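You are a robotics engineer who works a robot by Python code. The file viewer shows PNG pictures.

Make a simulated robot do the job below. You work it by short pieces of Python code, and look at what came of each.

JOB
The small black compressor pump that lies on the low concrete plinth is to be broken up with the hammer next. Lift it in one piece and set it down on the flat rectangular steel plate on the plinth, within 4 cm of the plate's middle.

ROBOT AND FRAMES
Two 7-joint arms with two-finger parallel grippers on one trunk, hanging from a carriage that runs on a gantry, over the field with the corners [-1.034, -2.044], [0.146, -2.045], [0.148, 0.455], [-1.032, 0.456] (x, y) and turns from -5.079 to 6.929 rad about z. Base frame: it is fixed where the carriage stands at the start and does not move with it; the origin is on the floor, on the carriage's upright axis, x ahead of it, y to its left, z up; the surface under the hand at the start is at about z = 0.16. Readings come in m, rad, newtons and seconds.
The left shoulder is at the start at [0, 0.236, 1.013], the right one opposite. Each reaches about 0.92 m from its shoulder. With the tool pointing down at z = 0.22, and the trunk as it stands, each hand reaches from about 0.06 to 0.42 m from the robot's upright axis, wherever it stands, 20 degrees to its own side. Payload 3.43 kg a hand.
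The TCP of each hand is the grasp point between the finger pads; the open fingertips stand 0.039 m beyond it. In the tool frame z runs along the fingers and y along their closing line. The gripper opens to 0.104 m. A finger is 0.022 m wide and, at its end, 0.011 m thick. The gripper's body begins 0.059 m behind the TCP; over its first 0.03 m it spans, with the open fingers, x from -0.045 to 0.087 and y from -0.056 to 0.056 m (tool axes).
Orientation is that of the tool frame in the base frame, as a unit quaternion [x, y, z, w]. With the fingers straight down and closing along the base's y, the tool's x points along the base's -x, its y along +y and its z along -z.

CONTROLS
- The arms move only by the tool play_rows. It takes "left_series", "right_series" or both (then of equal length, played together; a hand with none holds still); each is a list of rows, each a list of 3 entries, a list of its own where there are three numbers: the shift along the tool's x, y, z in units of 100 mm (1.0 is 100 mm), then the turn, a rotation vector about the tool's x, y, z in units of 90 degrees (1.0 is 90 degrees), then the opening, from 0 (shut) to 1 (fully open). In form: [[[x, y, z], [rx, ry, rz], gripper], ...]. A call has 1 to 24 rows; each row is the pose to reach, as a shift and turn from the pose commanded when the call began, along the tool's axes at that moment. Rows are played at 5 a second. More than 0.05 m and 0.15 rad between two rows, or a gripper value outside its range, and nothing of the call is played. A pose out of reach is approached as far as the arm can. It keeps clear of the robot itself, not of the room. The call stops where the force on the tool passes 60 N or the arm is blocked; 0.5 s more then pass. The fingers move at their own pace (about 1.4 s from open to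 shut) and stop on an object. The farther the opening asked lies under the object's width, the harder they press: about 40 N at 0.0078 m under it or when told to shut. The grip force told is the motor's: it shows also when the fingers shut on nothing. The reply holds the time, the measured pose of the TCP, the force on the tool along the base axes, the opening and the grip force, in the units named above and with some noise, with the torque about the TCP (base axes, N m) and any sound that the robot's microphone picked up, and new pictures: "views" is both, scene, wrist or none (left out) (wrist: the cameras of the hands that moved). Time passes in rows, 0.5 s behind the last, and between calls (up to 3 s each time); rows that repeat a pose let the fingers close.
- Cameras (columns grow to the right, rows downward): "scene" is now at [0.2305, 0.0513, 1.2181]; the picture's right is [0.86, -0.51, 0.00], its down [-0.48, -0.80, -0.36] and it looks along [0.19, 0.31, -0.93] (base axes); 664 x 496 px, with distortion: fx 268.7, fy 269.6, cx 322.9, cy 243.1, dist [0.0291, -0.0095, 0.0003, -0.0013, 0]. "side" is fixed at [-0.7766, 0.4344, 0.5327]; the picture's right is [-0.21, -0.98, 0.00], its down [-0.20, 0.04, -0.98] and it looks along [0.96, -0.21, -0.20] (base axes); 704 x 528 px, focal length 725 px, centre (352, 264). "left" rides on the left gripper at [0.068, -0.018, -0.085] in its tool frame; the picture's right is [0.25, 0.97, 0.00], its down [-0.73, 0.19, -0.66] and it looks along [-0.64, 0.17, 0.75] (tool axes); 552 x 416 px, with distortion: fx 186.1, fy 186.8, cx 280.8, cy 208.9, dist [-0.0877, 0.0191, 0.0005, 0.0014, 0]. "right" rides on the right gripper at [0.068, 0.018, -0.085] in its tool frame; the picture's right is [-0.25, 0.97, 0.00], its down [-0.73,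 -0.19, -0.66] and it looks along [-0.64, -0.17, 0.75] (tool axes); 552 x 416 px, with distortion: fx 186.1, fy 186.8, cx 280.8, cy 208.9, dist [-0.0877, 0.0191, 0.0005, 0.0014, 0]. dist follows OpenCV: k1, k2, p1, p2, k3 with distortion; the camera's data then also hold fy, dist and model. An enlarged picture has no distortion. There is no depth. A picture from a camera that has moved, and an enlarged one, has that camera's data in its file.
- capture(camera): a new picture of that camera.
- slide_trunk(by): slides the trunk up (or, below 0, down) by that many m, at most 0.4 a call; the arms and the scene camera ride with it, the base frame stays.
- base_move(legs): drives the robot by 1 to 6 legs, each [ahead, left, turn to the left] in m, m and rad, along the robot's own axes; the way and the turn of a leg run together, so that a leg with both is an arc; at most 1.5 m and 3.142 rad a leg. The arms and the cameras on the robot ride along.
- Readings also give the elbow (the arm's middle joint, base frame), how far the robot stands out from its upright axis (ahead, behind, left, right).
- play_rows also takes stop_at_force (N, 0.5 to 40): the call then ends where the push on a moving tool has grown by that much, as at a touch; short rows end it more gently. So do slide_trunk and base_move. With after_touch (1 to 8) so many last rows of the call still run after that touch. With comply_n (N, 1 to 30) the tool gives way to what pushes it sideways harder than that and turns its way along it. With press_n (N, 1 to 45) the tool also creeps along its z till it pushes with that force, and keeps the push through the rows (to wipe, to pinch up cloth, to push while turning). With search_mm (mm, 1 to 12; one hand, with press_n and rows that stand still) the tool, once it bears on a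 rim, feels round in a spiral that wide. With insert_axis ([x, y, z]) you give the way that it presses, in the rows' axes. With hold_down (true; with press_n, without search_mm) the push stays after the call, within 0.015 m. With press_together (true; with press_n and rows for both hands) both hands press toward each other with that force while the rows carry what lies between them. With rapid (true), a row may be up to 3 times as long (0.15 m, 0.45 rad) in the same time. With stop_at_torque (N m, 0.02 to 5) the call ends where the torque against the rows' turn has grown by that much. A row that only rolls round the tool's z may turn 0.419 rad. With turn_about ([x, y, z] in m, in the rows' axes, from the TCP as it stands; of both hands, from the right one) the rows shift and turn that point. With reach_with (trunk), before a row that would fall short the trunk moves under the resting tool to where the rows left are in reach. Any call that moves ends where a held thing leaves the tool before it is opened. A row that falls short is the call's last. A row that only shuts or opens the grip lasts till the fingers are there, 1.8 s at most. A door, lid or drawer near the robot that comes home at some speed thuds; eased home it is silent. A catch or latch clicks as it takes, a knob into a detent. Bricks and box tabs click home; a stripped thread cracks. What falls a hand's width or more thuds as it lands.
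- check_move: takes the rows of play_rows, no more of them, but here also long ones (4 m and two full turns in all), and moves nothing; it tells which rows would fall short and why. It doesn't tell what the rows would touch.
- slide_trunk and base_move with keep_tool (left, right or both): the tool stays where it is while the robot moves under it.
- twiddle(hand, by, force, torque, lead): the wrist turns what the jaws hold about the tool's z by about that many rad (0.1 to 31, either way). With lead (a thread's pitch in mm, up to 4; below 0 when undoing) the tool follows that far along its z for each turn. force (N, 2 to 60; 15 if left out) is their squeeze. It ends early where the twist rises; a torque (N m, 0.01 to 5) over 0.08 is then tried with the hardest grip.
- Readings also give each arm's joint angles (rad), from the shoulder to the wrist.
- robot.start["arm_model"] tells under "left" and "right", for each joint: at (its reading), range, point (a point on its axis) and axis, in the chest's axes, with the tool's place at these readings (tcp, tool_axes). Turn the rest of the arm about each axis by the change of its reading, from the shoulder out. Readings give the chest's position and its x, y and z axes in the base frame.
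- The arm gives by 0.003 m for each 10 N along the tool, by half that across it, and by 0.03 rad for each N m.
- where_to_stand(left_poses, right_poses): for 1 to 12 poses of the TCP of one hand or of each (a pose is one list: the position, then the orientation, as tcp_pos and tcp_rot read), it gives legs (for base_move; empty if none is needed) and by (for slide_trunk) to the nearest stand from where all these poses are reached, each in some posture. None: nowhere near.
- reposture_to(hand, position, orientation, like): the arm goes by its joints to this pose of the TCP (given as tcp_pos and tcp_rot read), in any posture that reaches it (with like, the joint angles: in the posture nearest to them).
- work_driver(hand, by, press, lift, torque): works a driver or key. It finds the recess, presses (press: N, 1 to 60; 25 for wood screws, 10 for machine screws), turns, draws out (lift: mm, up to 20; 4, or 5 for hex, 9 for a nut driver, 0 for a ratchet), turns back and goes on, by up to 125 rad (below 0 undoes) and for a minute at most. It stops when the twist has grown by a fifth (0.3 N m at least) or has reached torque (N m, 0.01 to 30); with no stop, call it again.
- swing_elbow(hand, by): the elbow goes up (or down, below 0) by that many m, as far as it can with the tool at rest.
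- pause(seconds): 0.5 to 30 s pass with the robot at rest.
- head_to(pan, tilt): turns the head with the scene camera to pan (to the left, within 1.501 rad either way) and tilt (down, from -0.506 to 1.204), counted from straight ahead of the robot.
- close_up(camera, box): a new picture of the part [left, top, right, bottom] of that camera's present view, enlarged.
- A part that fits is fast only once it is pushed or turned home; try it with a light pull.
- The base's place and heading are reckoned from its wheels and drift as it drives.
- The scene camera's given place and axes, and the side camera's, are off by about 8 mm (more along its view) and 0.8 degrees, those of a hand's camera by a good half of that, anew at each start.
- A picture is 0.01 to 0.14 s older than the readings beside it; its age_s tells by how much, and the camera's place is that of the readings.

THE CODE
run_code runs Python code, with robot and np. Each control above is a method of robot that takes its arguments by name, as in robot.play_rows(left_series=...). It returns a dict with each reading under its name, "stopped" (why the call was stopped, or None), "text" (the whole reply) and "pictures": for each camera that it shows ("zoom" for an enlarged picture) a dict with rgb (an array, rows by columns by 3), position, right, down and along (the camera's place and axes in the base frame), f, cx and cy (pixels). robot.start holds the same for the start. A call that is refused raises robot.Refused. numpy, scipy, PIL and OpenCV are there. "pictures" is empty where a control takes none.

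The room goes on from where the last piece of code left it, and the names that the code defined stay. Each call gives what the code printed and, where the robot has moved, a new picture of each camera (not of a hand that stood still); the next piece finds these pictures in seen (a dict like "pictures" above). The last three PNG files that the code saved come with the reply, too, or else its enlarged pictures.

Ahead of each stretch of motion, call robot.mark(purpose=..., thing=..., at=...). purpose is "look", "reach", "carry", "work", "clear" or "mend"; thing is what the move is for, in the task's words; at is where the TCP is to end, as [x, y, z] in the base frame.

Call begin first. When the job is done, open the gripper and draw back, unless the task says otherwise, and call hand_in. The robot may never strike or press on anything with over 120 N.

Request:
begin()

```text
The code runs in /workdir/runs/start0.
time_s: 0.0
left_tcp_pos: [0.2701, 0.3927, 0.3715]
left_tcp_rot: [0.0, 1.0, 0.0, 0.0]
left_force: [0.8, 0.0, 0.0]
left_wrist_torque: [-0.02, 0.05, -0.02]
left_opening: 0.104
left_finger_force: 0.1
left_joint angles: [0.527, -0.515, 0.489, 1.367, 0.475, -1.599, -0.052]
left_elbow: [-0.0407, 0.2131, 0.7079]
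right_tcp_pos: [0.3978, 0.0639, 0.3827]
right_tcp_rot: [0.0, 1.0, 0.0, 0.0]
right_force: [-0.5, -0.2, 0.9]
right_wrist_torque: [0.04, 0.02, 0.01]
right_opening: 0.1042
right_finger_force: 0.0
right_joint angles: [-0.646, 0.257, 0.168, 0.899, 0.466, -1.578, 1.112]
right_elbow: [0.1176, -0.1505, 0.7237]
trunk travel left (down, up): [-0.026, 0.614]
robot x, y, heading: [0.0001, -0.001, -0.001]
stands out: [0.459, 0.156, 0.459, 0.335]
chest position: [-0.0009, 0.0005, 1.0127]
chest axes: [[1.0, 0.0, 0.0], [0.0, 1.0, 0.0], [0.0, 0.0, 1.0]]
head pan, tilt: [1.035, 1.201]
at 0 s; pictures: scene, right, left, side
```

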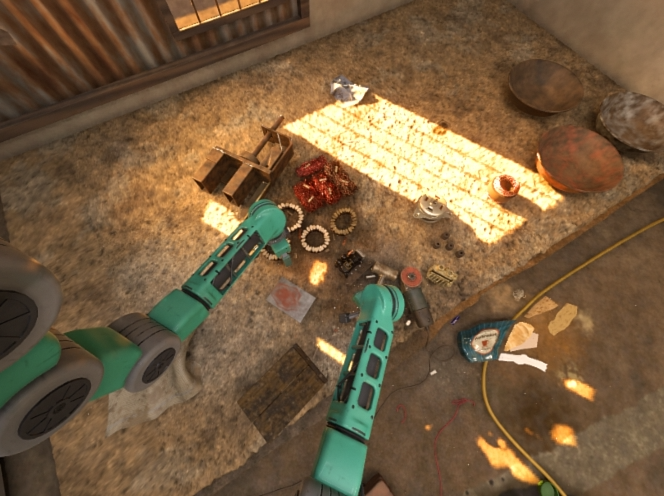

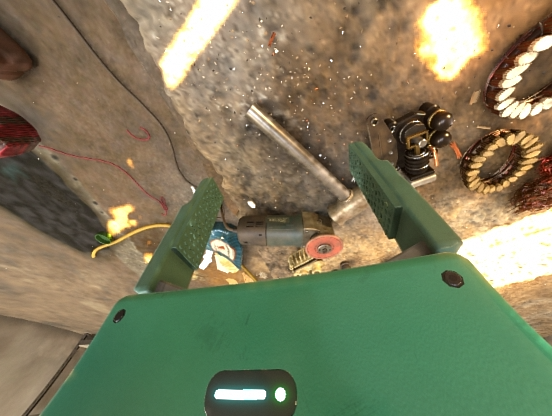

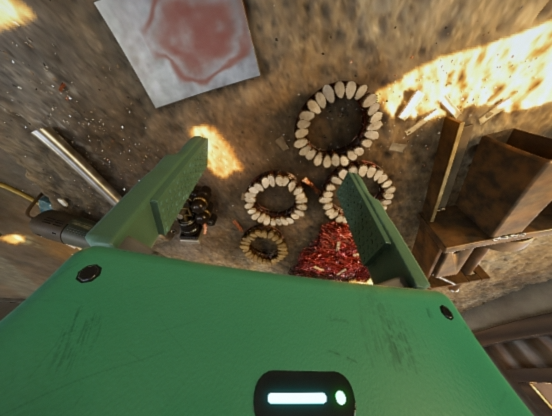

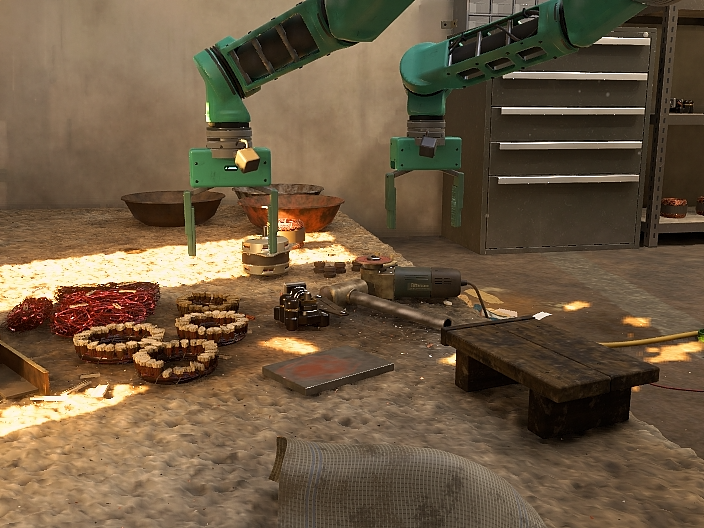

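```python
from PIL import Image
import json
print(robot.start.keys())
for k,p in robot.start['pictures'].items():
    print(k,{a:b for a,b in p.items() if a!='rgb'})
Z={}
def cu(name,cam,box):
    r=robot.close_up(camera=cam,box=box)
    p=r['pictures']['zoom']; Z[name]=p
    Image.fromarray(p['rgb']).save(name+'.png')
    print(name,p['rgb'].shape,{a:b for a,b in p.items() if a!='rgb'})
    return p
cu('s_pump','scene',[320,235,385,290])
cu('d_pump','side',[250,260,370,350])
cu('r_pump','right',[365,85,485,205])
```

```text
dict_keys(['stopped', 'text', 'time_s', 'left_tcp_pos', 'left_tcp_rot', 'left_force', 'left_wrist_torque', 'left_opening', 'left_finger_force', 'left_joint angles', 'left_elbow', 'right_tcp_pos', 'right_tcp_rot', 'right_force', 'right_wrist_torque', 'right_opening', 'right_finger_force', 'right_joint angles', 'right_elbow', 'trunk travel left (down, up)', 'robot x, y, heading', 'stands out', 'chest position', 'chest axes', 'head pan, tilt', 'pictures', 'arm_model'])
scene {'position': array([0.2305, 0.0513, 1.2181]), 'right': array([ 0.8596, -0.511 ,  0.    ]), 'down': array([-0.4763, -0.8012, -0.3624]), 'along': array([ 0.1852,  0.3115, -0.932 ]), 'f': 268.7, 'cx': 322.9, 'cy': 243.1, 'fy': 269.6, 'dist': array([ 0.0291, -0.0095,  0.0003, -0.0013,  0.    ]), 'model': 'radial', 'age_s': 0.039}
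right {'position': array([0.3285, 0.081 , 0.4668]), 'right': array([2.538e-01, 9.672e-01, 7.000e-04]), 'down': array([ 0.7291, -0.1917,  0.6571]), 'along': array([ 0.6357, -0.1663, -0.7538]), 'f': 186.1, 'cx': 280.8, 'cy': 208.9, 'fy': 186.8, 'dist': array([-0.0877,  0.0191,  0.0005,  0.0014,  0.    ]), 'model': 'radial', 'age_s': 0.035}
left {'position': array([0.2015, 0.3736, 0.4583]), 'right': array([-2.540e-01,  9.672e-01, -3.000e-04]), 'down': array([0.7298, 0.1919, 0.6562]), 'along': array([ 0.6347,  0.1664, -0.7546]), 'f': 186.1, 'cx': 280.8, 'cy': 208.9, 'fy': 186.8, 'dist': array([-0.0877,  0.0191,  0.0005,  0.0014,  0.    ]), 'model': 'radial', 'age_s': 0.049}
side {'position': array([-0.7766,  0.4344,  0.5327]), 'right': array([-0.2118, -0.9773,  0.    ]), 'down': array([-0.1995,  0.0432, -0.979 ]), 'along': array([ 0.9567, -0.2073, -0.2041]), 'f': 725.3, 'cx': 352.0, 'cy': 264.0, 'age_s': 0.088}
s_pump (498, 664, 3) {'position': array([0.2305, 0.0513, 1.2181]), 'right': array([ 0.8596, -0.511 ,  0.    ]), 'down': array([-0.4763, -0.8012, -0.3624]), 'along': array([ 0.1852,  0.3115, -0.932 ]), 'f': 2441.6, 'cx': 63.3, 'cy': 73.2, 'age_s': 0.039}
d_pump (528, 704, 3) {'position': array([-0.7766,  0.4344,  0.5327]), 'right': array([-0.2118, -0.9773,  0.    ]), 'down': array([-0.1995,  0.0432, -0.979 ]), 'along': array([ 0.9567, -0.2073, -0.2041]), 'f': 4255.3, 'cx': 598.4, 'cy': 23.5, 'age_s': 0.088}
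r_pump (417, 552, 3) {'position': array([0.3285, 0.081 , 0.4668]), 'right': array([2.538e-01, 9.672e-01, 7.000e-04]), 'down': array([ 0.7291, -0.1917,  0.6571]), 'along': array([ 0.6357, -0.1663, -0.7538]), 'f': 584.3, 'cx': -212.4, 'cy': 429.5, 'age_s': 0.035}
at 0 s; pictures: s_pump.png, d_pump.png, r_pump.png
```

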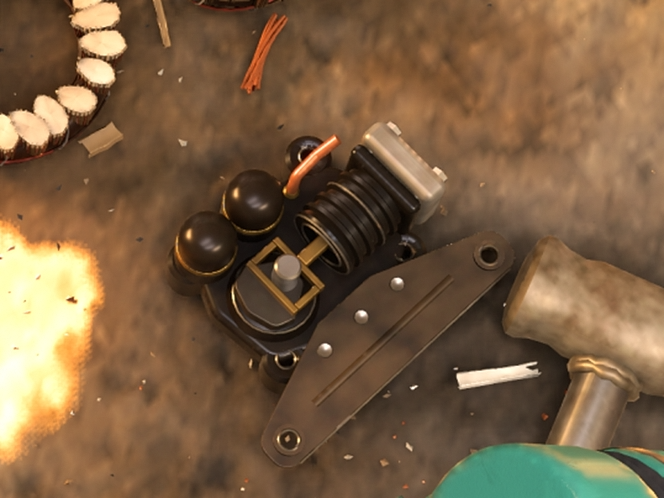

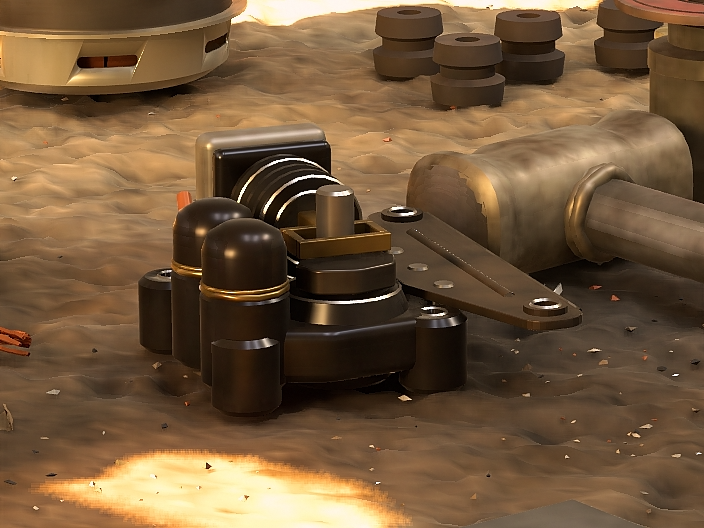

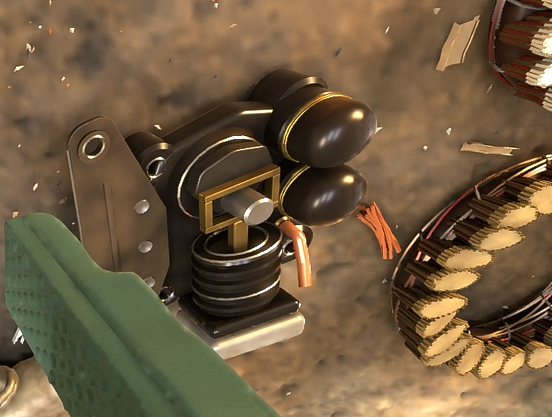

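```python
cu('s_plate','scene',[255,265,330,330])
cu('d_plate','side',[250,320,410,420])
cu('l_pump','left',[160,170,240,250])
```

```text
s_plate (498, 664, 3) {'position': array([0.2305, 0.0513, 1.2181]), 'right': array([ 0.8596, -0.511 ,  0.    ]), 'down': array([-0.4763, -0.8012, -0.3624]), 'along': array([ 0.1852,  0.3115, -0.932 ]), 'f': 2071.6, 'cx': 565.5, 'cy': -168.0, 'age_s': 0.039}
d_plate (528, 704, 3) {'position': array([-0.7766,  0.4344,  0.5327]), 'right': array([-0.2118, -0.9773,  0.    ]), 'down': array([-0.1995,  0.0432, -0.979 ]), 'along': array([ 0.9567, -0.2073, -0.2041]), 'f': 3191.5, 'cx': 448.8, 'cy': -202.4, 'age_s': 0.088}
l_pump (417, 552, 3) {'position': array([0.2015, 0.3736, 0.4583]), 'right': array([-2.540e-01,  9.672e-01, -3.000e-04]), 'down': array([0.7298, 0.1919, 0.6562]), 'along': array([ 0.6347,  0.1664, -0.7546]), 'f': 932.9, 'cx': 695.0, 'cy': 203.0, 'age_s': 0.049}
at 0 s; pictures: s_plate.png, d_plate.png, l_pump.png
```

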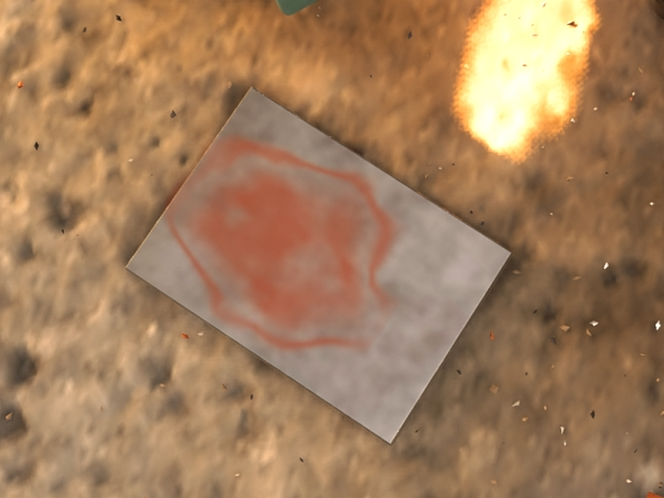

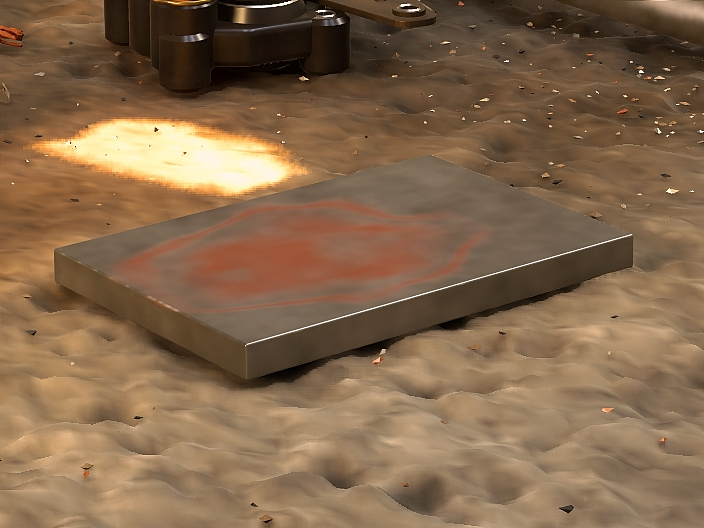

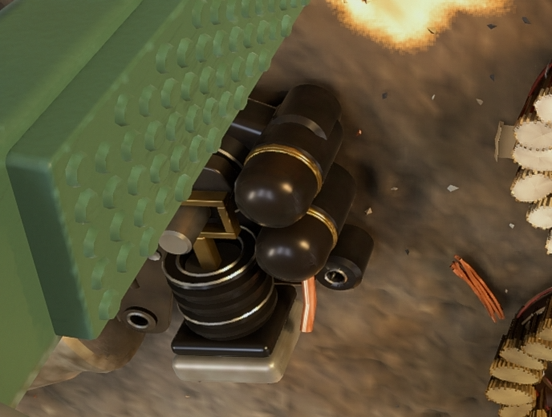

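```python
import cv2
np.set_printoptions(precision=4,suppress=True)
def ray(p,u,v):
    if 'dist' in p and p.get('dist') is not None:
        K=np.array([[p['f'],0,p['cx']],[0,p.get('fy',p['f']),p['cy']],[0,0,1]])
        x,y=cv2.undistortPointsIter(np.array([[[u,v]]],float),K,np.array(p['dist']),None,None,(3,100,1e-9))[0,0]
    else:
        x=(u-p['cx'])/p['f'];y=(v-p['cy'])/p.get('fy',p['f'])
    d=np.array(p['right'])*x+np.array(p['down'])*y+np.array(p['along'])
    return np.array(p['position']),d/np.linalg.norm(d)
def onz(p,u,v,z):
    o,d=ray(p,u,v);return o+d*(z-o[2])/d[2]
def tri(obs):
    A=np.zeros((3,3));b=np.zeros(3);R=[]
    for p,u,v in obs:
        o,d=ray(p,u,v);M=np.eye(3)-np.outer(d,d);A+=M;b+=M@o;R.append((o,M))
    x=np.linalg.solve(A,b)
    return x,np.array([np.linalg.norm(M@(x-o)) for o,M in R])
def proj(p,X):
    X=np.atleast_2d(X)-np.array(p['position'])
    x=X@p['right']/(X@p['along']);y=X@p['down']/(X@p['along'])
    if p.get('dist') is not None:
        k1,k2,p1,p2,k3=p['dist'];r2=x*x+y*y;k=1+k1*r2+k2*r2**2+k3*r2**3
        x,y=x*k+2*p1*x*y+p2*(r2+2*x*x),y*k+p1*(r2+2*y*y)+2*p2*x*y
    return np.c_[p['f']*x+p['cx'],p.get('fy',p['f'])*y+p['cy']]
S0=robot.start['pictures']
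pl=[((253,87),(55,250),(260,75)),((511,254),(433,155),(156,107)),((391,443),(633,234),None),((126,267),(246,344),None)]
for s,d,l in pl:
    o=[(Z['s_plate'],*s),(Z['d_plate'],*d)]
    print('plate',tri(o), tri(o+[(S0['left'],*l)]) if l else '')
F={'pin':[('s_pump',287,267),('d_pump',335,189),('r_pump',258,212),('l_pump',175,243)],
'brk_near':[('s_pump',288,440),('d_pump',545,305),('r_pump',93,147)],
'brk_far':[('s_pump',489,256),('d_pump',402,212),('l_pump',139,319)],
'foot_nearR':[('s_pump',286,360),('d_pump',434,311),('r_pump',156,165)],
'foot_farL':[('s_pump',307,153),('d_pump',165,273),('l_pump',337,276)],
'tube_end':[('s_pump',336,140),('d_pump',184,193),('r_pump',305,285),('l_pump',308,331)],
'rivet1':[('s_pump',325,349),('d_pump',444,283),('r_pump',142,207)],
'rivet2':[('s_pump',361,316),('d_pump',418,266),('r_pump',145,247)],
}
for k,o in F.items():
    print(k,tri([(Z[n],u,v) for n,u,v in o]), tri([(Z[n],u,v) for n,u,v in o[:2]])[0])
```

```text
plate (array([0.2262, 0.3553, 0.1745]), array([0.0058, 0.0058])) (array([0.227 , 0.3544, 0.1747]), array([0.0065, 0.0051, 0.0019]))
plate (array([0.297 , 0.2135, 0.1741]), array([0.0058, 0.0058])) (array([0.2981, 0.2135, 0.174 ]), array([0.0056, 0.0062, 0.0013]))
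plate (array([0.2011, 0.1651, 0.1736]), array([0.0053, 0.0053])) 
plate (array([0.1288, 0.3064, 0.1748]), array([0.0054, 0.0054])) 
pin (array([0.4667, 0.2527, 0.2202]), array([0.0074, 0.0058, 0.0036, 0.0012])) [0.4632 0.2535 0.2225]
brk_near (array([0.4327, 0.1942, 0.1905]), array([0.0073, 0.0054, 0.0035])) [0.4294 0.1954 0.1915]
brk_far (array([0.5494, 0.2193, 0.1914]), array([0.0059, 0.0068, 0.001 ])) [0.549  0.2188 0.192 ]
foot_nearR (array([0.4512, 0.2249, 0.1854]), array([0.0073, 0.0056, 0.0028])) [0.4486 0.226  0.1864]
foot_farL (array([0.5074, 0.3006, 0.187 ]), array([0.0067, 0.0061, 0.0009])) [0.5078 0.3007 0.1873]
tube_end (array([0.5191, 0.293 , 0.2079]), array([0.0075, 0.0062, 0.0037, 0.0019])) [0.5156 0.2934 0.2108]
rivet1 (array([0.4675, 0.2192, 0.1897]), array([0.0078, 0.0059, 0.0031])) [0.4647 0.2203 0.1906]
rivet2 (array([0.489 , 0.2234, 0.1897]), array([0.0079, 0.0058, 0.0032])) [0.4862 0.2247 0.1907]
at 0 s; pictures: none, as the robot has not moved
```

```python
from scipy.optimize import least_squares
from scipy.spatial.transform import Rotation as Rot
cu('l_plate','left',[85,0,275,125])
cu('s_pump2','scene',[328,242,374,284])
cu('r_pump2','right',[380,95,460,195])
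```

```text
l_plate (417, 552, 3) {'position': array([0.2015, 0.3736, 0.4583]), 'right': array([-0.254 ,  0.9672, -0.0003]), 'down': array([0.7298, 0.1919, 0.6562]), 'along': array([ 0.6347,  0.1664, -0.7546]), 'f': 481.5, 'cx': 567.3, 'cy': 615.0, 'age_s': 0.049}
s_pump2 (498, 664, 3) {'position': array([0.2305, 0.0513, 1.2181]), 'right': array([ 0.8596, -0.511 ,  0.    ]), 'down': array([-0.4763, -0.8012, -0.3624]), 'along': array([ 0.1852,  0.3115, -0.932 ]), 'f': 3204.5, 'cx': -3.2, 'cy': 12.5, 'age_s': 0.039}
r_pump2 (417, 552, 3) {'position': array([0.3285, 0.081 , 0.4668]), 'right': array([0.2538, 0.9672, 0.0007]), 'down': array([ 0.7291, -0.1917,  0.6571]), 'along': array([ 0.6357, -0.1663, -0.7538]), 'f': 703.4, 'cx': -286.4, 'cy': 470.7, 'age_s': 0.035}
at 0 s; pictures: l_plate.png, s_pump2.png, r_pump2.png
```

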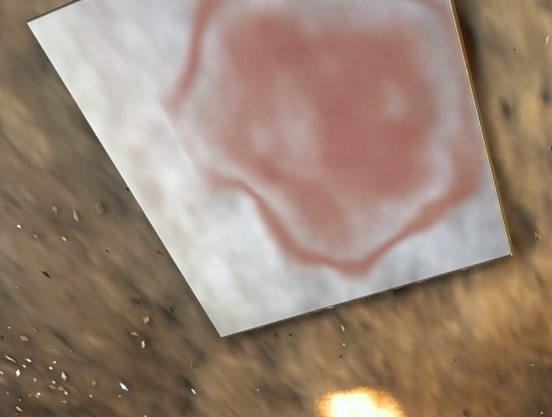

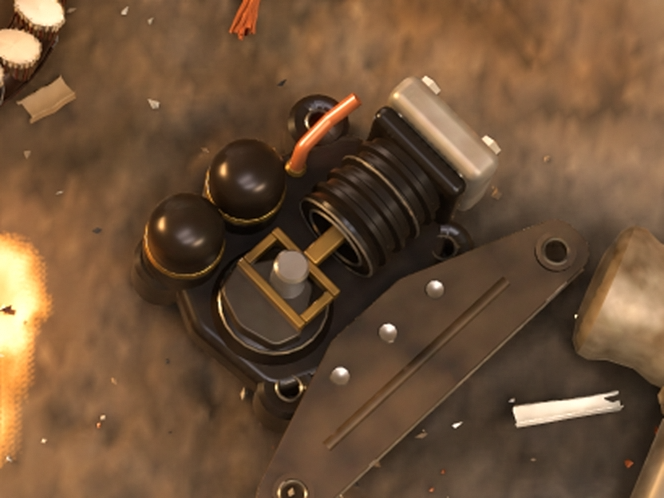

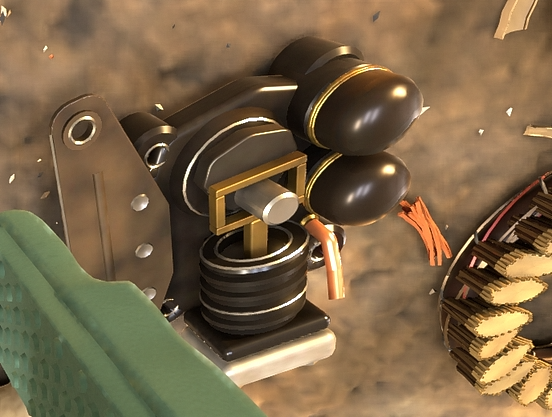

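```python
F.update({'pA':[('s_plate',253,87),('d_plate',55,250),('l_plate',510,254)],
'pB':[('s_plate',511,254),('d_plate',433,155),('l_plate',222,336)],
'pC':[('s_plate',391,443),('d_plate',633,234),('l_plate',27,22)],
'pD':[('s_plate',126,267),('d_plate',246,344)]})
cams={'s':(0.008,0.8),'d':(0.008,0.8),'l':(0.0045,0.45),'r':(0.0045,0.45)}
def corr(p,e):
    R=Rot.from_rotvec(e[3:]).as_matrix();q=dict(p)
    q['position']=np.array(p['position'])+e[:3]
    for k in('right','down','along'):q[k]=R@np.array(p[k])
    return q
def BA():
    names=list(F);cn=list(cams)
    X0=np.array([tri([(Z[n],u,v) for n,u,v in F[k]])[0] for k in names])
    def res(x):
        E={c:x[6*i:6*i+6] for i,c in enumerate(cn)};X=x[6*len(cn):].reshape(-1,3);r=[]
        for c in cn:r+=list(E[c][:3]/(cams[c][0]/1.5))+list(E[c][3:]/np.radians(cams[c][1]/1.5))
        for k,P in zip(names,X):
            for n,u,v in F[k]:
                r+=list((proj(corr(Z[n],E[n[0]]),P)[0]-[u,v])/1.5)
        return np.array(r)
    s=least_squares(res,np.r_[np.zeros(6*len(cn)),X0.ravel()])
    return {c:s.x[6*i:6*i+6] for i,c in enumerate(cn)},dict(zip(names,s.x[6*len(cn):].reshape(-1,3))),s
E,P,s=BA()
print(s.cost,E)
for k in P:print(k,P[k])
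C={n:corr(Z[n],E[n[0]]) for n in Z}
pc=np.mean([P[k] for k in('pA','pB','pC','pD')],0);print('plate centre',pc,np.linalg.norm(P['pA']-P['pB']),np.linalg.norm(P['pC']-P['pB']))
ax=P['brk_far']-P['brk_near'];ax[2]=0;ax/=np.linalg.norm(ax);ay=np.array([-ax[1],ax[0],0]);print('axis',np.degrees(np.arctan2(ax[1],ax[0])))
O=P['pin'].copy();O[2]=0
def ortho(p,z,name,O=O,ax=ax,ay=ay,x0=-0.07,x1=0.12,y0=-0.1,y1=0.08,sc=4000):
    xs=np.arange(x0,x1,1/sc);ys=np.arange(y1,y0,-1/sc)
    G=O+xs[None,:,None]*ax+ys[:,None,None]*ay+np.array([0,0,z])
    uv=proj(p,G.reshape(-1,3)).reshape(len(ys),len(xs),2).astype(np.float32)
    im=cv2.remap(p['rgb'],uv[...,0],uv[...,1],cv2.INTER_CUBIC)
    im=(255*(im/255)**0.7).astype(np.uint8)
    for x in np.arange(np.ceil(x0*100),x1*100):
        u=int((x/100-x0)*sc);cv2.putText(im,'%d'%x,(u-5,12),0,0.4,(255,255,0))
        for y in np.arange(np.ceil(y0*100),y1*100):
            v=int((y1-y/100)*sc);cv2.circle(im,(u,v),1,(0,255,255),-1);cv2.putText(im,'%d'%y,(2,v+4),0,0.4,(255,255,0))
    Image.fromarray(im).save(name)
ortho(C['s_pump'],0.205,'o1.png');ortho(C['s_pump'],0.185,'o2.png')
```

```text
8.7255479383176 {'s': array([ 0.0019, -0.001 , -0.0002, -0.0065, -0.0015,  0.0003]), 'd': array([-0.0002, -0.0003, -0.0004, -0.005 ,  0.0023,  0.007 ]), 'l': array([ 0.0011,  0.0007, -0.0008,  0.0033, -0.0008, -0.0032]), 'r': array([-0.0016, -0.0003,  0.0009,  0.0004, -0.0001,  0.0015])}
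pin [0.4697 0.2533 0.2167]
brk_near [0.4357 0.1946 0.1864]
brk_far [0.5558 0.2185 0.1861]
foot_nearR [0.4542 0.2255 0.1811]
foot_farL [0.5138 0.3005 0.1808]
tube_end [0.5226 0.2939 0.2041]
rivet1 [0.4708 0.2198 0.1852]
rivet2 [0.4926 0.2242 0.185 ]
pA [0.2302 0.3542 0.1686]
pB [0.3024 0.2122 0.169 ]
pC [0.206  0.163  0.1697]
pD [0.133  0.3047 0.1696]
plate centre [0.2179 0.2585 0.1692] 0.15925993731909885 0.10829305618889919
axis 11.301133760914496
at 0 s; pictures: o1.png, o2.png
```

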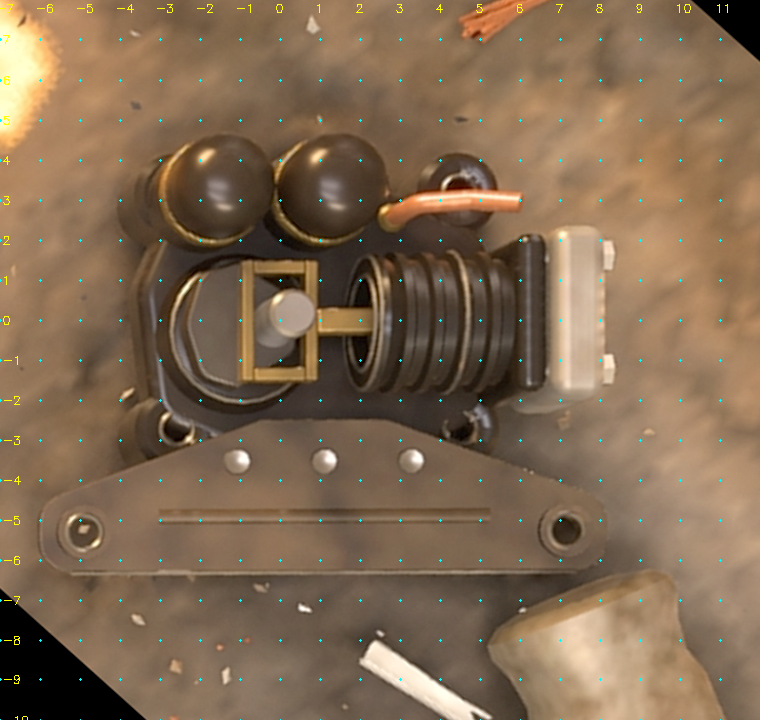

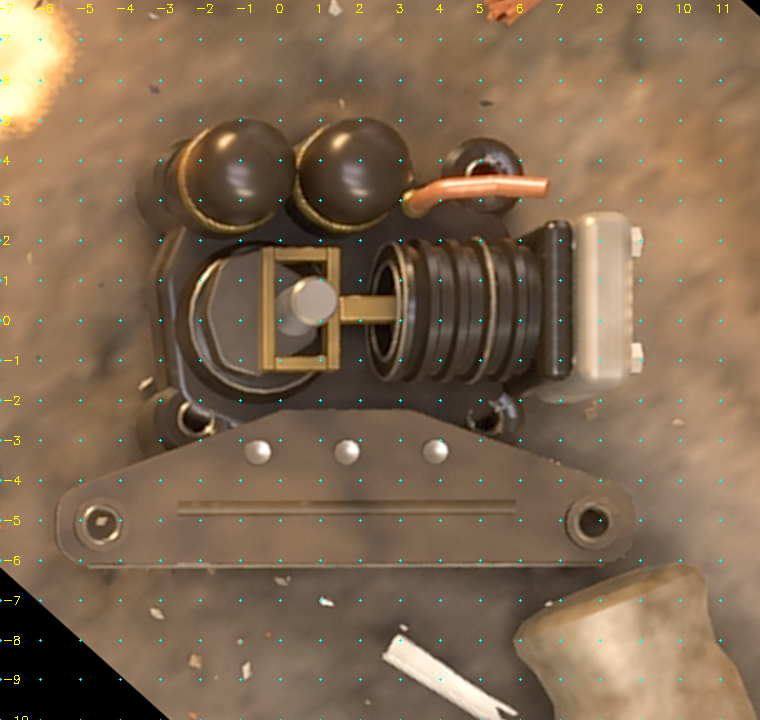

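```python
def W(x,y,z):return O+ax*x+ay*y+np.array([0,0,z])
def toP(X):d=X-O;return np.array([d@ax,d@ay,X[2]])
for k in P:print(k,toP(P[k]))
# sphere centres of domes
print('dome1',toP(tri([(C['s_pump2'],185,232),(C['d_pump'],244,262),(C['l_pump'],272,193)])[0]))
print('dome2',toP(tri([(C['s_pump2'],248,177),(C['d_pump'],214,239),(C['l_pump'],290,249)])[0]))
t=np.linspace(0,2*np.pi,60)
def model():
    L=[]
    for x in(0.02,0.04,0.058):L.append([W(x,0.0175*np.cos(a),0.2+0.0175*np.sin(a)) for a in t])
    for x in(-0.016,0.012):
        for z in(0.195,0.203):L.append([W(x+0.0135*np.cos(a),0.033+0.0135*np.sin(a),z) for a in t])
    return L
def over(p,L,name,sc=1):
    im=np.ascontiguousarray((255*(p['rgb']/255)**0.7).astype(np.uint8))
    im=cv2.resize(im,None,fx=sc,fy=sc,interpolation=cv2.INTER_CUBIC)
    for l in L:cv2.polylines(im,[((proj(p,np.array(l))+0.5)*sc*16).astype(np.int32)],False,(0,255,255),1,cv2.LINE_AA,4)
    Image.fromarray(im).save(name)
over(C['d_pump'],model(),'ov_d.png',1.5);over(C['r_pump2'],model(),'ov_r.png',1.5)
cu('d_lf','side',[160,140,310,270])
def quat(yaw):return list((Rot.from_euler('z',yaw,degrees=True)*Rot.from_quat([0,1,0,0])).as_quat())
g=W(0.018,0.0145,0.229);print(g)
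poses=[list(g)+quat(11.3),list(g+[0,0,0.09])+quat(11.3),[0.213,0.275,0.24]+quat(27),[0.213,0.275,0.36]+quat(27)]
print(robot.where_to_stand(left_poses=poses)['text'])
print(robot.where_to_stand(right_poses=poses)['text'])
print(robot.start['arm_model']['left'])
```

```text
pin [0.     0.     0.2167]
brk_near [-0.0448 -0.051   0.1864]
brk_far [ 0.0776 -0.051   0.1861]
foot_nearR [-0.0207 -0.0242  0.1811]
foot_farL [0.0525 0.0376 0.1808]
tube_end [0.0598 0.0294 0.2041]
rivet1 [-0.0055 -0.0331  0.1852]
rivet2 [ 0.0168 -0.0331  0.185 ]
pA [-0.2151  0.1458  0.1686]
pB [-0.1721 -0.0075  0.169 ]
pC [-0.2763 -0.0369  0.1697]
pD [-0.3201  0.1164  0.1696]
dome1 [-0.0136  0.0336  0.2017]
dome2 [0.0149 0.0335 0.2016]
d_lf (528, 704, 3) {'position': array([-0.7766,  0.4344,  0.5327]), 'right': array([-0.2118, -0.9773,  0.    ]), 'down': array([-0.1995,  0.0432, -0.979 ]), 'along': array([ 0.9567, -0.2073, -0.2041]), 'f': 2946.0, 'cx': 827.2, 'cy': 503.6, 'age_s': 0.088}
[0.4845 0.2711 0.229 ]
legs: [[0.1442, 0.0002, 0.0], [0.0, 0.0, -0.262]]
by: 0.0
legs: [[0.1446, 0.3752, 0.0], [0.0, 0.0, 0.524]]
by: 0.0
{'at': [0.52726, -0.51487, 0.48887, 1.36607, 0.47525, -1.59942, -0.05201], 'range': [[-1.8675, 1.8675], [-1.15192, 2.16421], [-0.45379, 1.65806], [0.03491, 2.56563], [-2.86234, 2.86234], [-2.86234, 2.86234], [-3.00197, 3.00197]], 'point': [[0.0, 0.2359, 0.1028], [0.0, 0.2359, 0.0], [-0.0688, 0.1958, -0.1407], [-0.04, 0.2126, -0.3033], [0.0539, 0.2673, -0.3674], [0.2694, 0.3927, -0.426], [0.2694, 0.3927, -0.496]], 'axis': [[0.0, 0.0, 1.0], [0.5032, -0.8642, 0.0], [0.5032, -0.8642, 0.0], [0.5032, -0.8642, 0.0], [-0.8413, -0.4898, 0.2287], [0.045, -0.8648, 0.5002], [0.0001, 0.0, 1.0]], 'slides': [False, False, False, False, False, False, False], 'tcp': [0.2693, 0.3927, -0.6405], 'tool_axes':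 [[-1.0, 0.0, 0.0001], [0.0, 1.0, 0.0], [-0.0001, 0.0, -1.0]]}
at 0 s; pictures: scene, side, ov_d.png, ov_r.png, d_lf.png
```

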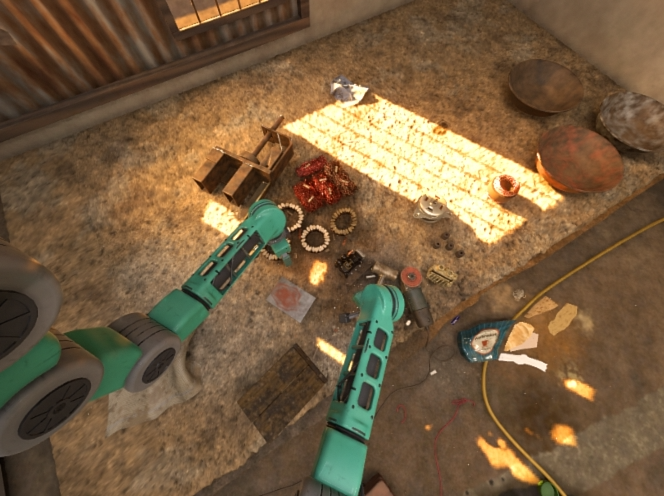

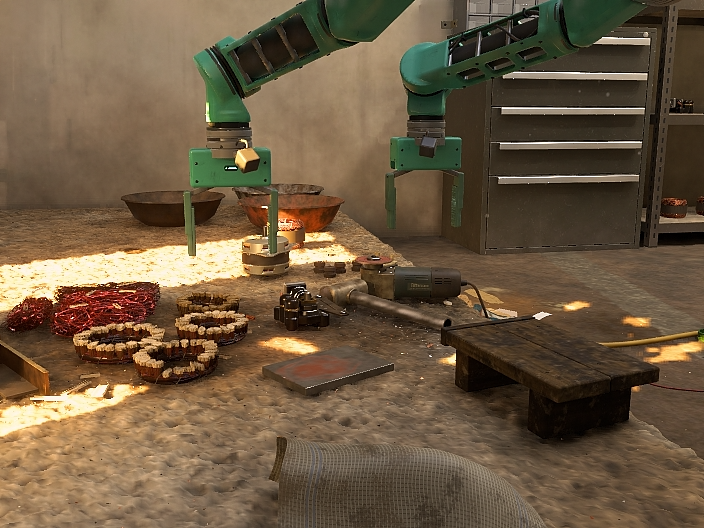

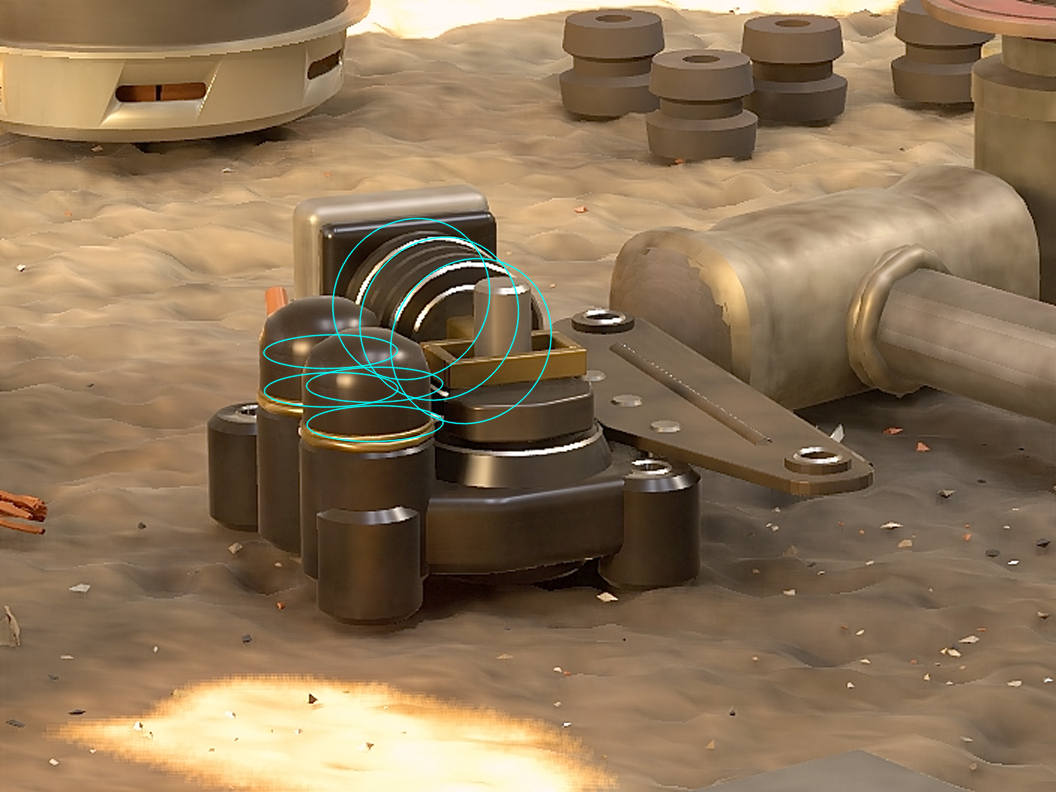

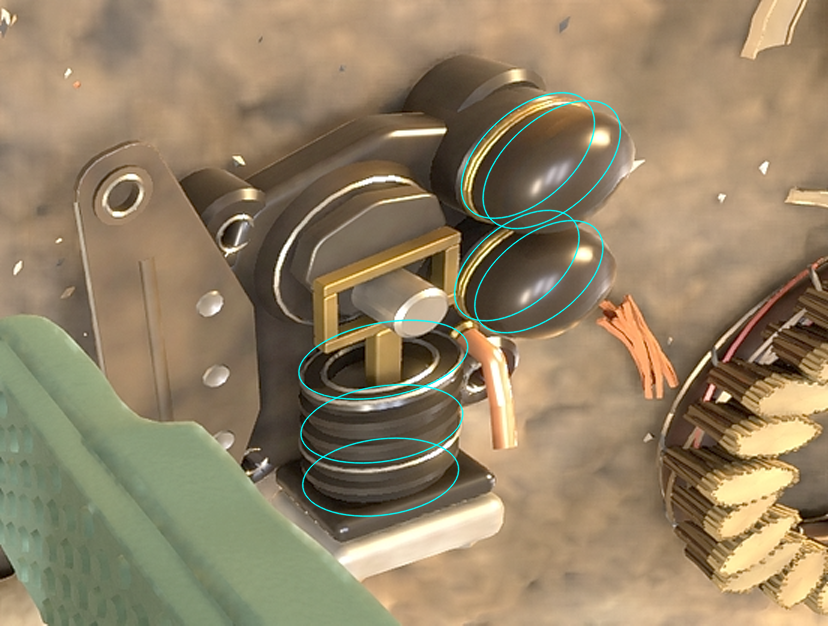

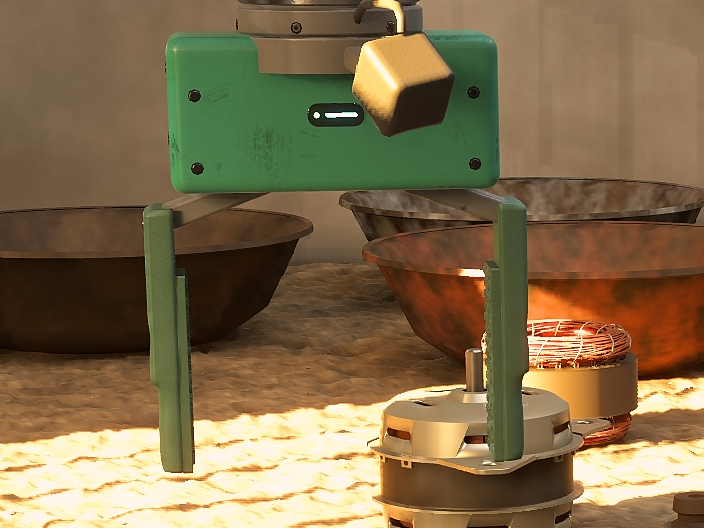

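```python
C['d_lf']=corr(Z['d_lf'],E['d'])
tcp=np.array(robot.start['left_tcp_pos'])
for sy in(1,-1):
  for sx in(-1,1):
    X=tcp+[sx*0.011,sy*0.052,-0.039];print(sy,sx,proj(C['d_lf'],X),proj(Z['d_lf'],X))
M=robot.start['arm_model']['left']
def fk(q):
    R=np.eye(3);t=np.zeros(3)
    for i in range(7):
        Ri=Rot.from_rotvec(np.array(M['axis'][i])*(q[i]-M['at'][i])).as_matrix();p=np.array(M['point'][i])
        t=t+R@(p-Ri@p);R=R@Ri
    return R@np.array(M['tcp'])+t,R@np.array(M['tool_axes']).T
def ik(pos,yaw,base,q0=None,h=1.0127):
    Rb=Rot.from_euler('z',base[2]);p=Rb.inv().apply(np.array(pos)-[base[0],base[1],h]);Rt=(Rb.inv()*Rot.from_quat(quat(yaw))).as_matrix()
    q0=np.array(M['at']) if q0 is None else q0;rg=np.array(M['range'])
    def r(q):
        a,B=fk(q);return np.r_[(a-p)*100,Rot.from_matrix(B@Rt.T).as_rotvec()*30,(q-q0)*0.03]
    s=least_squares(r,q0,bounds=(rg[:,0],rg[:,1]));return s.x,np.linalg.norm(s.fun[:3])/100
for b in[(0.14,0,0),(0.14,0.01,-0.262),(0.14,-0.01,-0.262),(0.13,0,-0.2)]:
    q,e=ik(g,11.3,b);q2,e2=ik([0.213,0.275,0.24],27,b,q);q3,e3=ik([0.213,0.275,0.36],27,b,q2);print(b,q,e,q2,e2,q3,e3,sep='\n  ')
```

```text
1 -1 [[187.7997 465.3617]] [[170.7251 474.4674]]
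1 1 [[187.9815 453.6771]] [[170.8107 462.7441]]
-1 -1 [[485.6346 455.3757]] [[469.0512 462.473 ]]
-1 1 [[479.9644 444.1155]] [[463.2788 451.2209]]
(0.14, 0, 0)
  [ 0.1019  0.0138  0.1537  0.7656  0.2951 -1.0923  0.3904]
  9.695177575335117e-07
  [ 0.4923 -0.7461  0.1631  1.4052  0.2545 -0.9592  0.2333]
  7.462889506391388e-07
  [ 0.4923 -1.0614  0.2901  1.8301  0.3446 -1.2451  0.3234]
  2.8511302937929926e-07
(0.14, 0.01, -0.262)
  [ 0.3788 -0.2284  0.2318  0.9446  0.3008 -1.1104  0.3811]
  5.413262942224267e-07
  [ 1.5223 -0.842   0.1745  1.4211  0.2305 -0.8777 -0.5586]
  4.809087647309948e-06
  [ 1.5226 -1.1519  0.25    1.8759  0.3107 -1.1417 -0.4787]
  3.4271558662153284e-07
(0.14, -0.01, -0.262)
  [ 0.4477 -0.2172  0.2277  0.938   0.301  -1.1109  0.3123]
  5.47572132743903e-07
  [ 1.6271 -0.8067  0.1823  1.4083  0.241  -0.9135 -0.653 ]
  3.3175824587149453e-06
  [ 1.6273 -1.132   0.3034  1.837   0.3243 -1.1837 -0.5698]
  2.946995540364807e-07
(0.13, 0, -0.2)
  [ 0.329  -0.1374  0.2068  0.878   0.3005 -1.1096  0.3686]
  6.652361344123129e-07
  [ 1.0812 -0.8069  0.1758  1.413   0.2403 -0.9113 -0.1698]
  2.07429340266085e-06
  [ 1.0814 -1.132   0.2961  1.8421  0.3234 -1.1808 -0.0868]
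  2.957290329432722e-07
at 0 s; pictures: none, as the robot has not moved
```

```python
robot.mark(purpose='reach',thing='small black compressor pump',at=[0.486,0.272,0.235])
r=robot.base_move(legs=[[0.13,0,0]])
print(r['text'])
```

```text
time_s: 1.7
left_tcp_pos: [0.4022, 0.3921, 0.3725]
left_tcp_rot: [0.0, 1.0, 0.0, 0.001]
left_force: [-0.4, 0.2, 0.6]
left_wrist_torque: [0.01, 0.02, -0.03]
left_opening: 0.104
left_finger_force: 0.1
left_joint angles: [0.527, -0.515, 0.489, 1.367, 0.475, -1.599, -0.052]
left_elbow: [0.0886, 0.2109, 0.7086]
right_tcp_pos: [0.5292, 0.0633, 0.3809]
right_tcp_rot: [0.0, 1.0, 0.0, 0.001]
right_force: [0.2, 0.3, 0.1]
right_wrist_torque: [0.0, 0.03, -0.02]
right_opening: 0.1042
right_finger_force: 0.0
right_joint angles: [-0.646, 0.257, 0.168, 0.899, 0.466, -1.578, 1.112]
right_elbow: [0.243, -0.1492, 0.7231]
trunk travel left (down, up): [-0.026, 0.614]
robot x, y, heading: [0.1289, 0.0008, -0.001]
stands out: [0.461, 0.155, 0.459, 0.335]
chest position: [0.1317, 0.0003, 1.0125]
chest axes: [[1.0, -0.0001, 0.001], [0.0001, 1.0, 0.0], [-0.001, 0.0, 1.0]]
head pan, tilt: [1.035, 1.201]
at 2 s; pictures: scene, right, left, side
```

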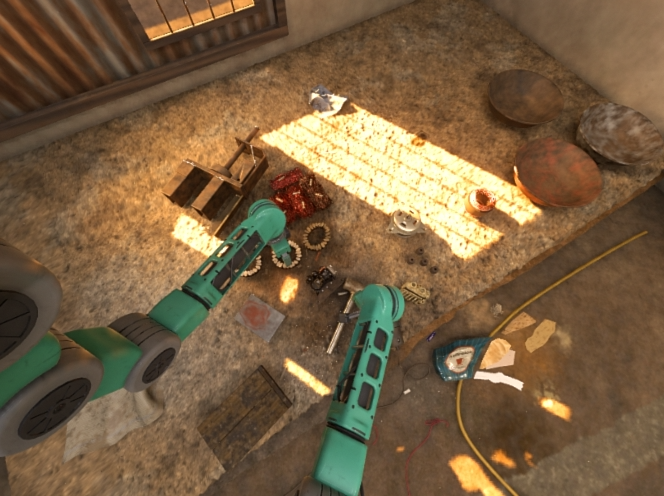

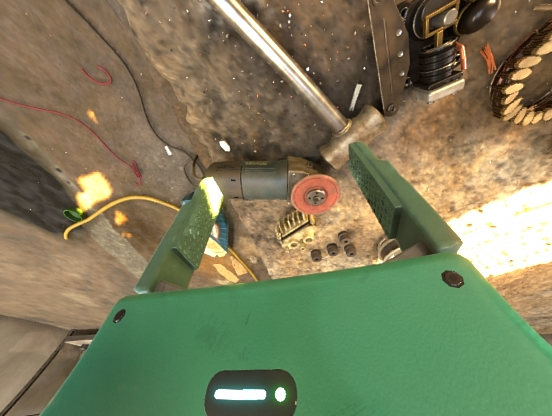

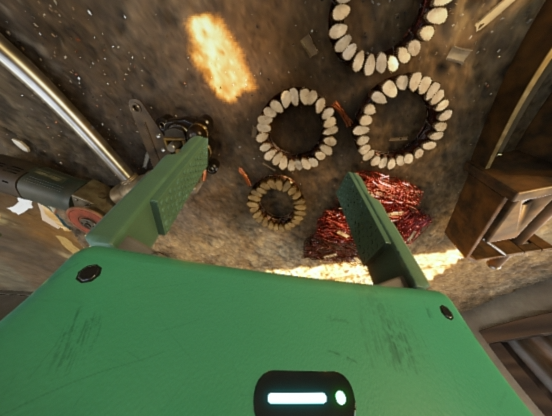

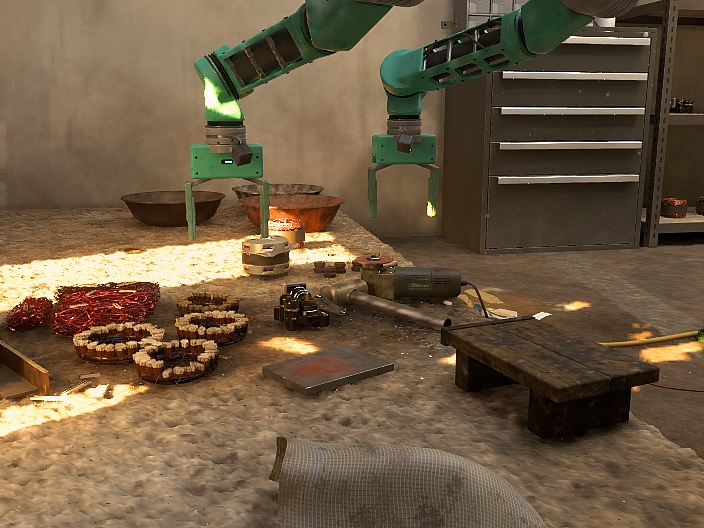

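```python
cmd={'p':np.array([0.4008,0.3923,0.372]),'R':Rot.from_quat([0,1,0,0])}
def Ry(yaw):return Rot.from_quat(quat(yaw))
def rows_for(path):
    rows=[]
    for p,yaw,gr in path:
        rows.append([[float(v) for v in cmd['R'].inv().apply(np.array(p)-cmd['p'])/0.1],[float(v) for v in (cmd['R'].inv()*Ry(yaw)).as_rotvec()/(np.pi/2)],float(gr)])
    return rows
def play(path,**k):
    r=robot.play_rows(left_series=rows_for(path),**k)
    if r['stopped']:
        cmd['p']=np.array(r['left_tcp_pos']);cmd['R']=Rot.from_quat(r['left_tcp_rot'])
    else:
        cmd['p']=np.array(path[-1][0],float);cmd['R']=Ry(path[-1][1])
    print('\n'.join(l for l in r['text'].split('\n') if not l.startswith('right')));return r
def ease(n):
    s=np.arange(1,n+1)/n;return s*s*(3-2*s)
def bez(pts,s):
    pts=[np.array(p,float) for p in pts]
    while len(pts)>1:pts=[a*(1-s)+b*s for a,b in zip(pts,pts[1:])]
    return pts[0]
pre=W(0.020,0.016,0.295);print(pre)
path=[(bez([cmd['p'],[pre[0],pre[1],0.35],pre],s),11.3*s,1-0.18*s) for s in ease(8)]
c=robot.check_move(left_series=rows_for(path+[(pre-[0,0,0.07],11.3,0.82)]));print(c['text'])
```

```text
[0.4862 0.2729 0.295 ]
every row is in reach
at 2 s; pictures: scene, side
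```

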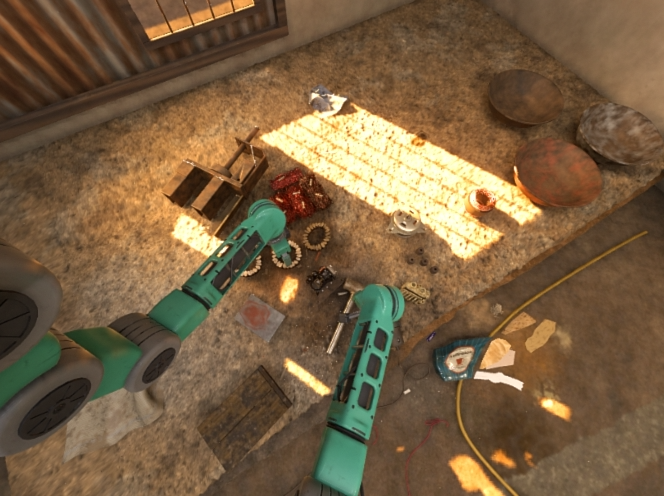

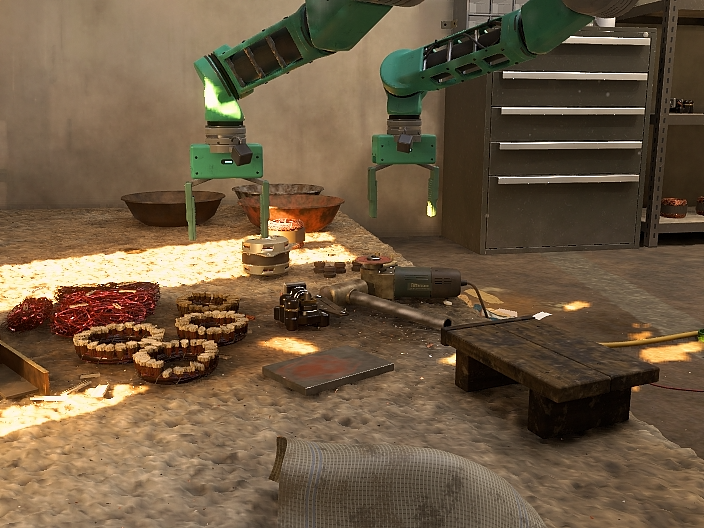

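```python
robot.mark(purpose='reach',thing='small black compressor pump',at=[float(v) for v in pre])
r1=play(path)
cu('l_2','left',[170,70,380,250])
cu('d_2','side',[230,195,380,345])
```

```text
time_s: 3.8
left_tcp_pos: [0.485, 0.273, 0.2958]
left_tcp_rot: [-0.099, 0.995, 0.001, 0.0]
left_force: [0.9, 0.1, 0.8]
left_wrist_torque: [0.0, 0.03, 0.01]
left_opening: 0.0849
left_finger_force: 0.1
left_joint angles: [0.105, -0.206, 0.36, 0.991, 0.38, -1.353, 0.476]
left_elbow: [0.1596, 0.2382, 0.7017]
left joints allow a turn about the tool's z of: [3.491, -2.443]
trunk travel left (down, up): [-0.026, 0.614]
robot x, y, heading: [0.1292, 0.0008, -0.001]
stands out: [0.459, 0.1, 0.333, 0.335]
chest position: [0.1315, -0.0004, 1.0128]
chest axes: [[1.0, 0.0, 0.0], [0.0, 1.0, 0.0], [0.0, 0.0, 1.0]]
head pan, tilt: [1.035, 1.201]
l_2 (417, 552, 3) {'position': array([0.4213, 0.2425, 0.3829]), 'right': array([-0.4393,  0.8983,  0.0018]), 'down': array([0.6776, 0.33  , 0.6572]), 'along': array([ 0.5898,  0.2899, -0.7538]), 'f': 404.3, 'cx': 291.2, 'cy': 324.9, 'age_s': 0.035}
d_2 (528, 704, 3) {'position': array([-0.7766,  0.4344,  0.5327]), 'right': array([-0.2118, -0.9773,  0.    ]), 'down': array([-0.1995,  0.0432, -0.979 ]), 'along': array([ 0.9567, -0.2073, -0.2041]), 'f': 2553.2, 'cx': 517.4, 'cy': 242.9, 'age_s': 0.108}
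at 4 s; pictures: scene, left, side, l_2.png, d_2.png
```

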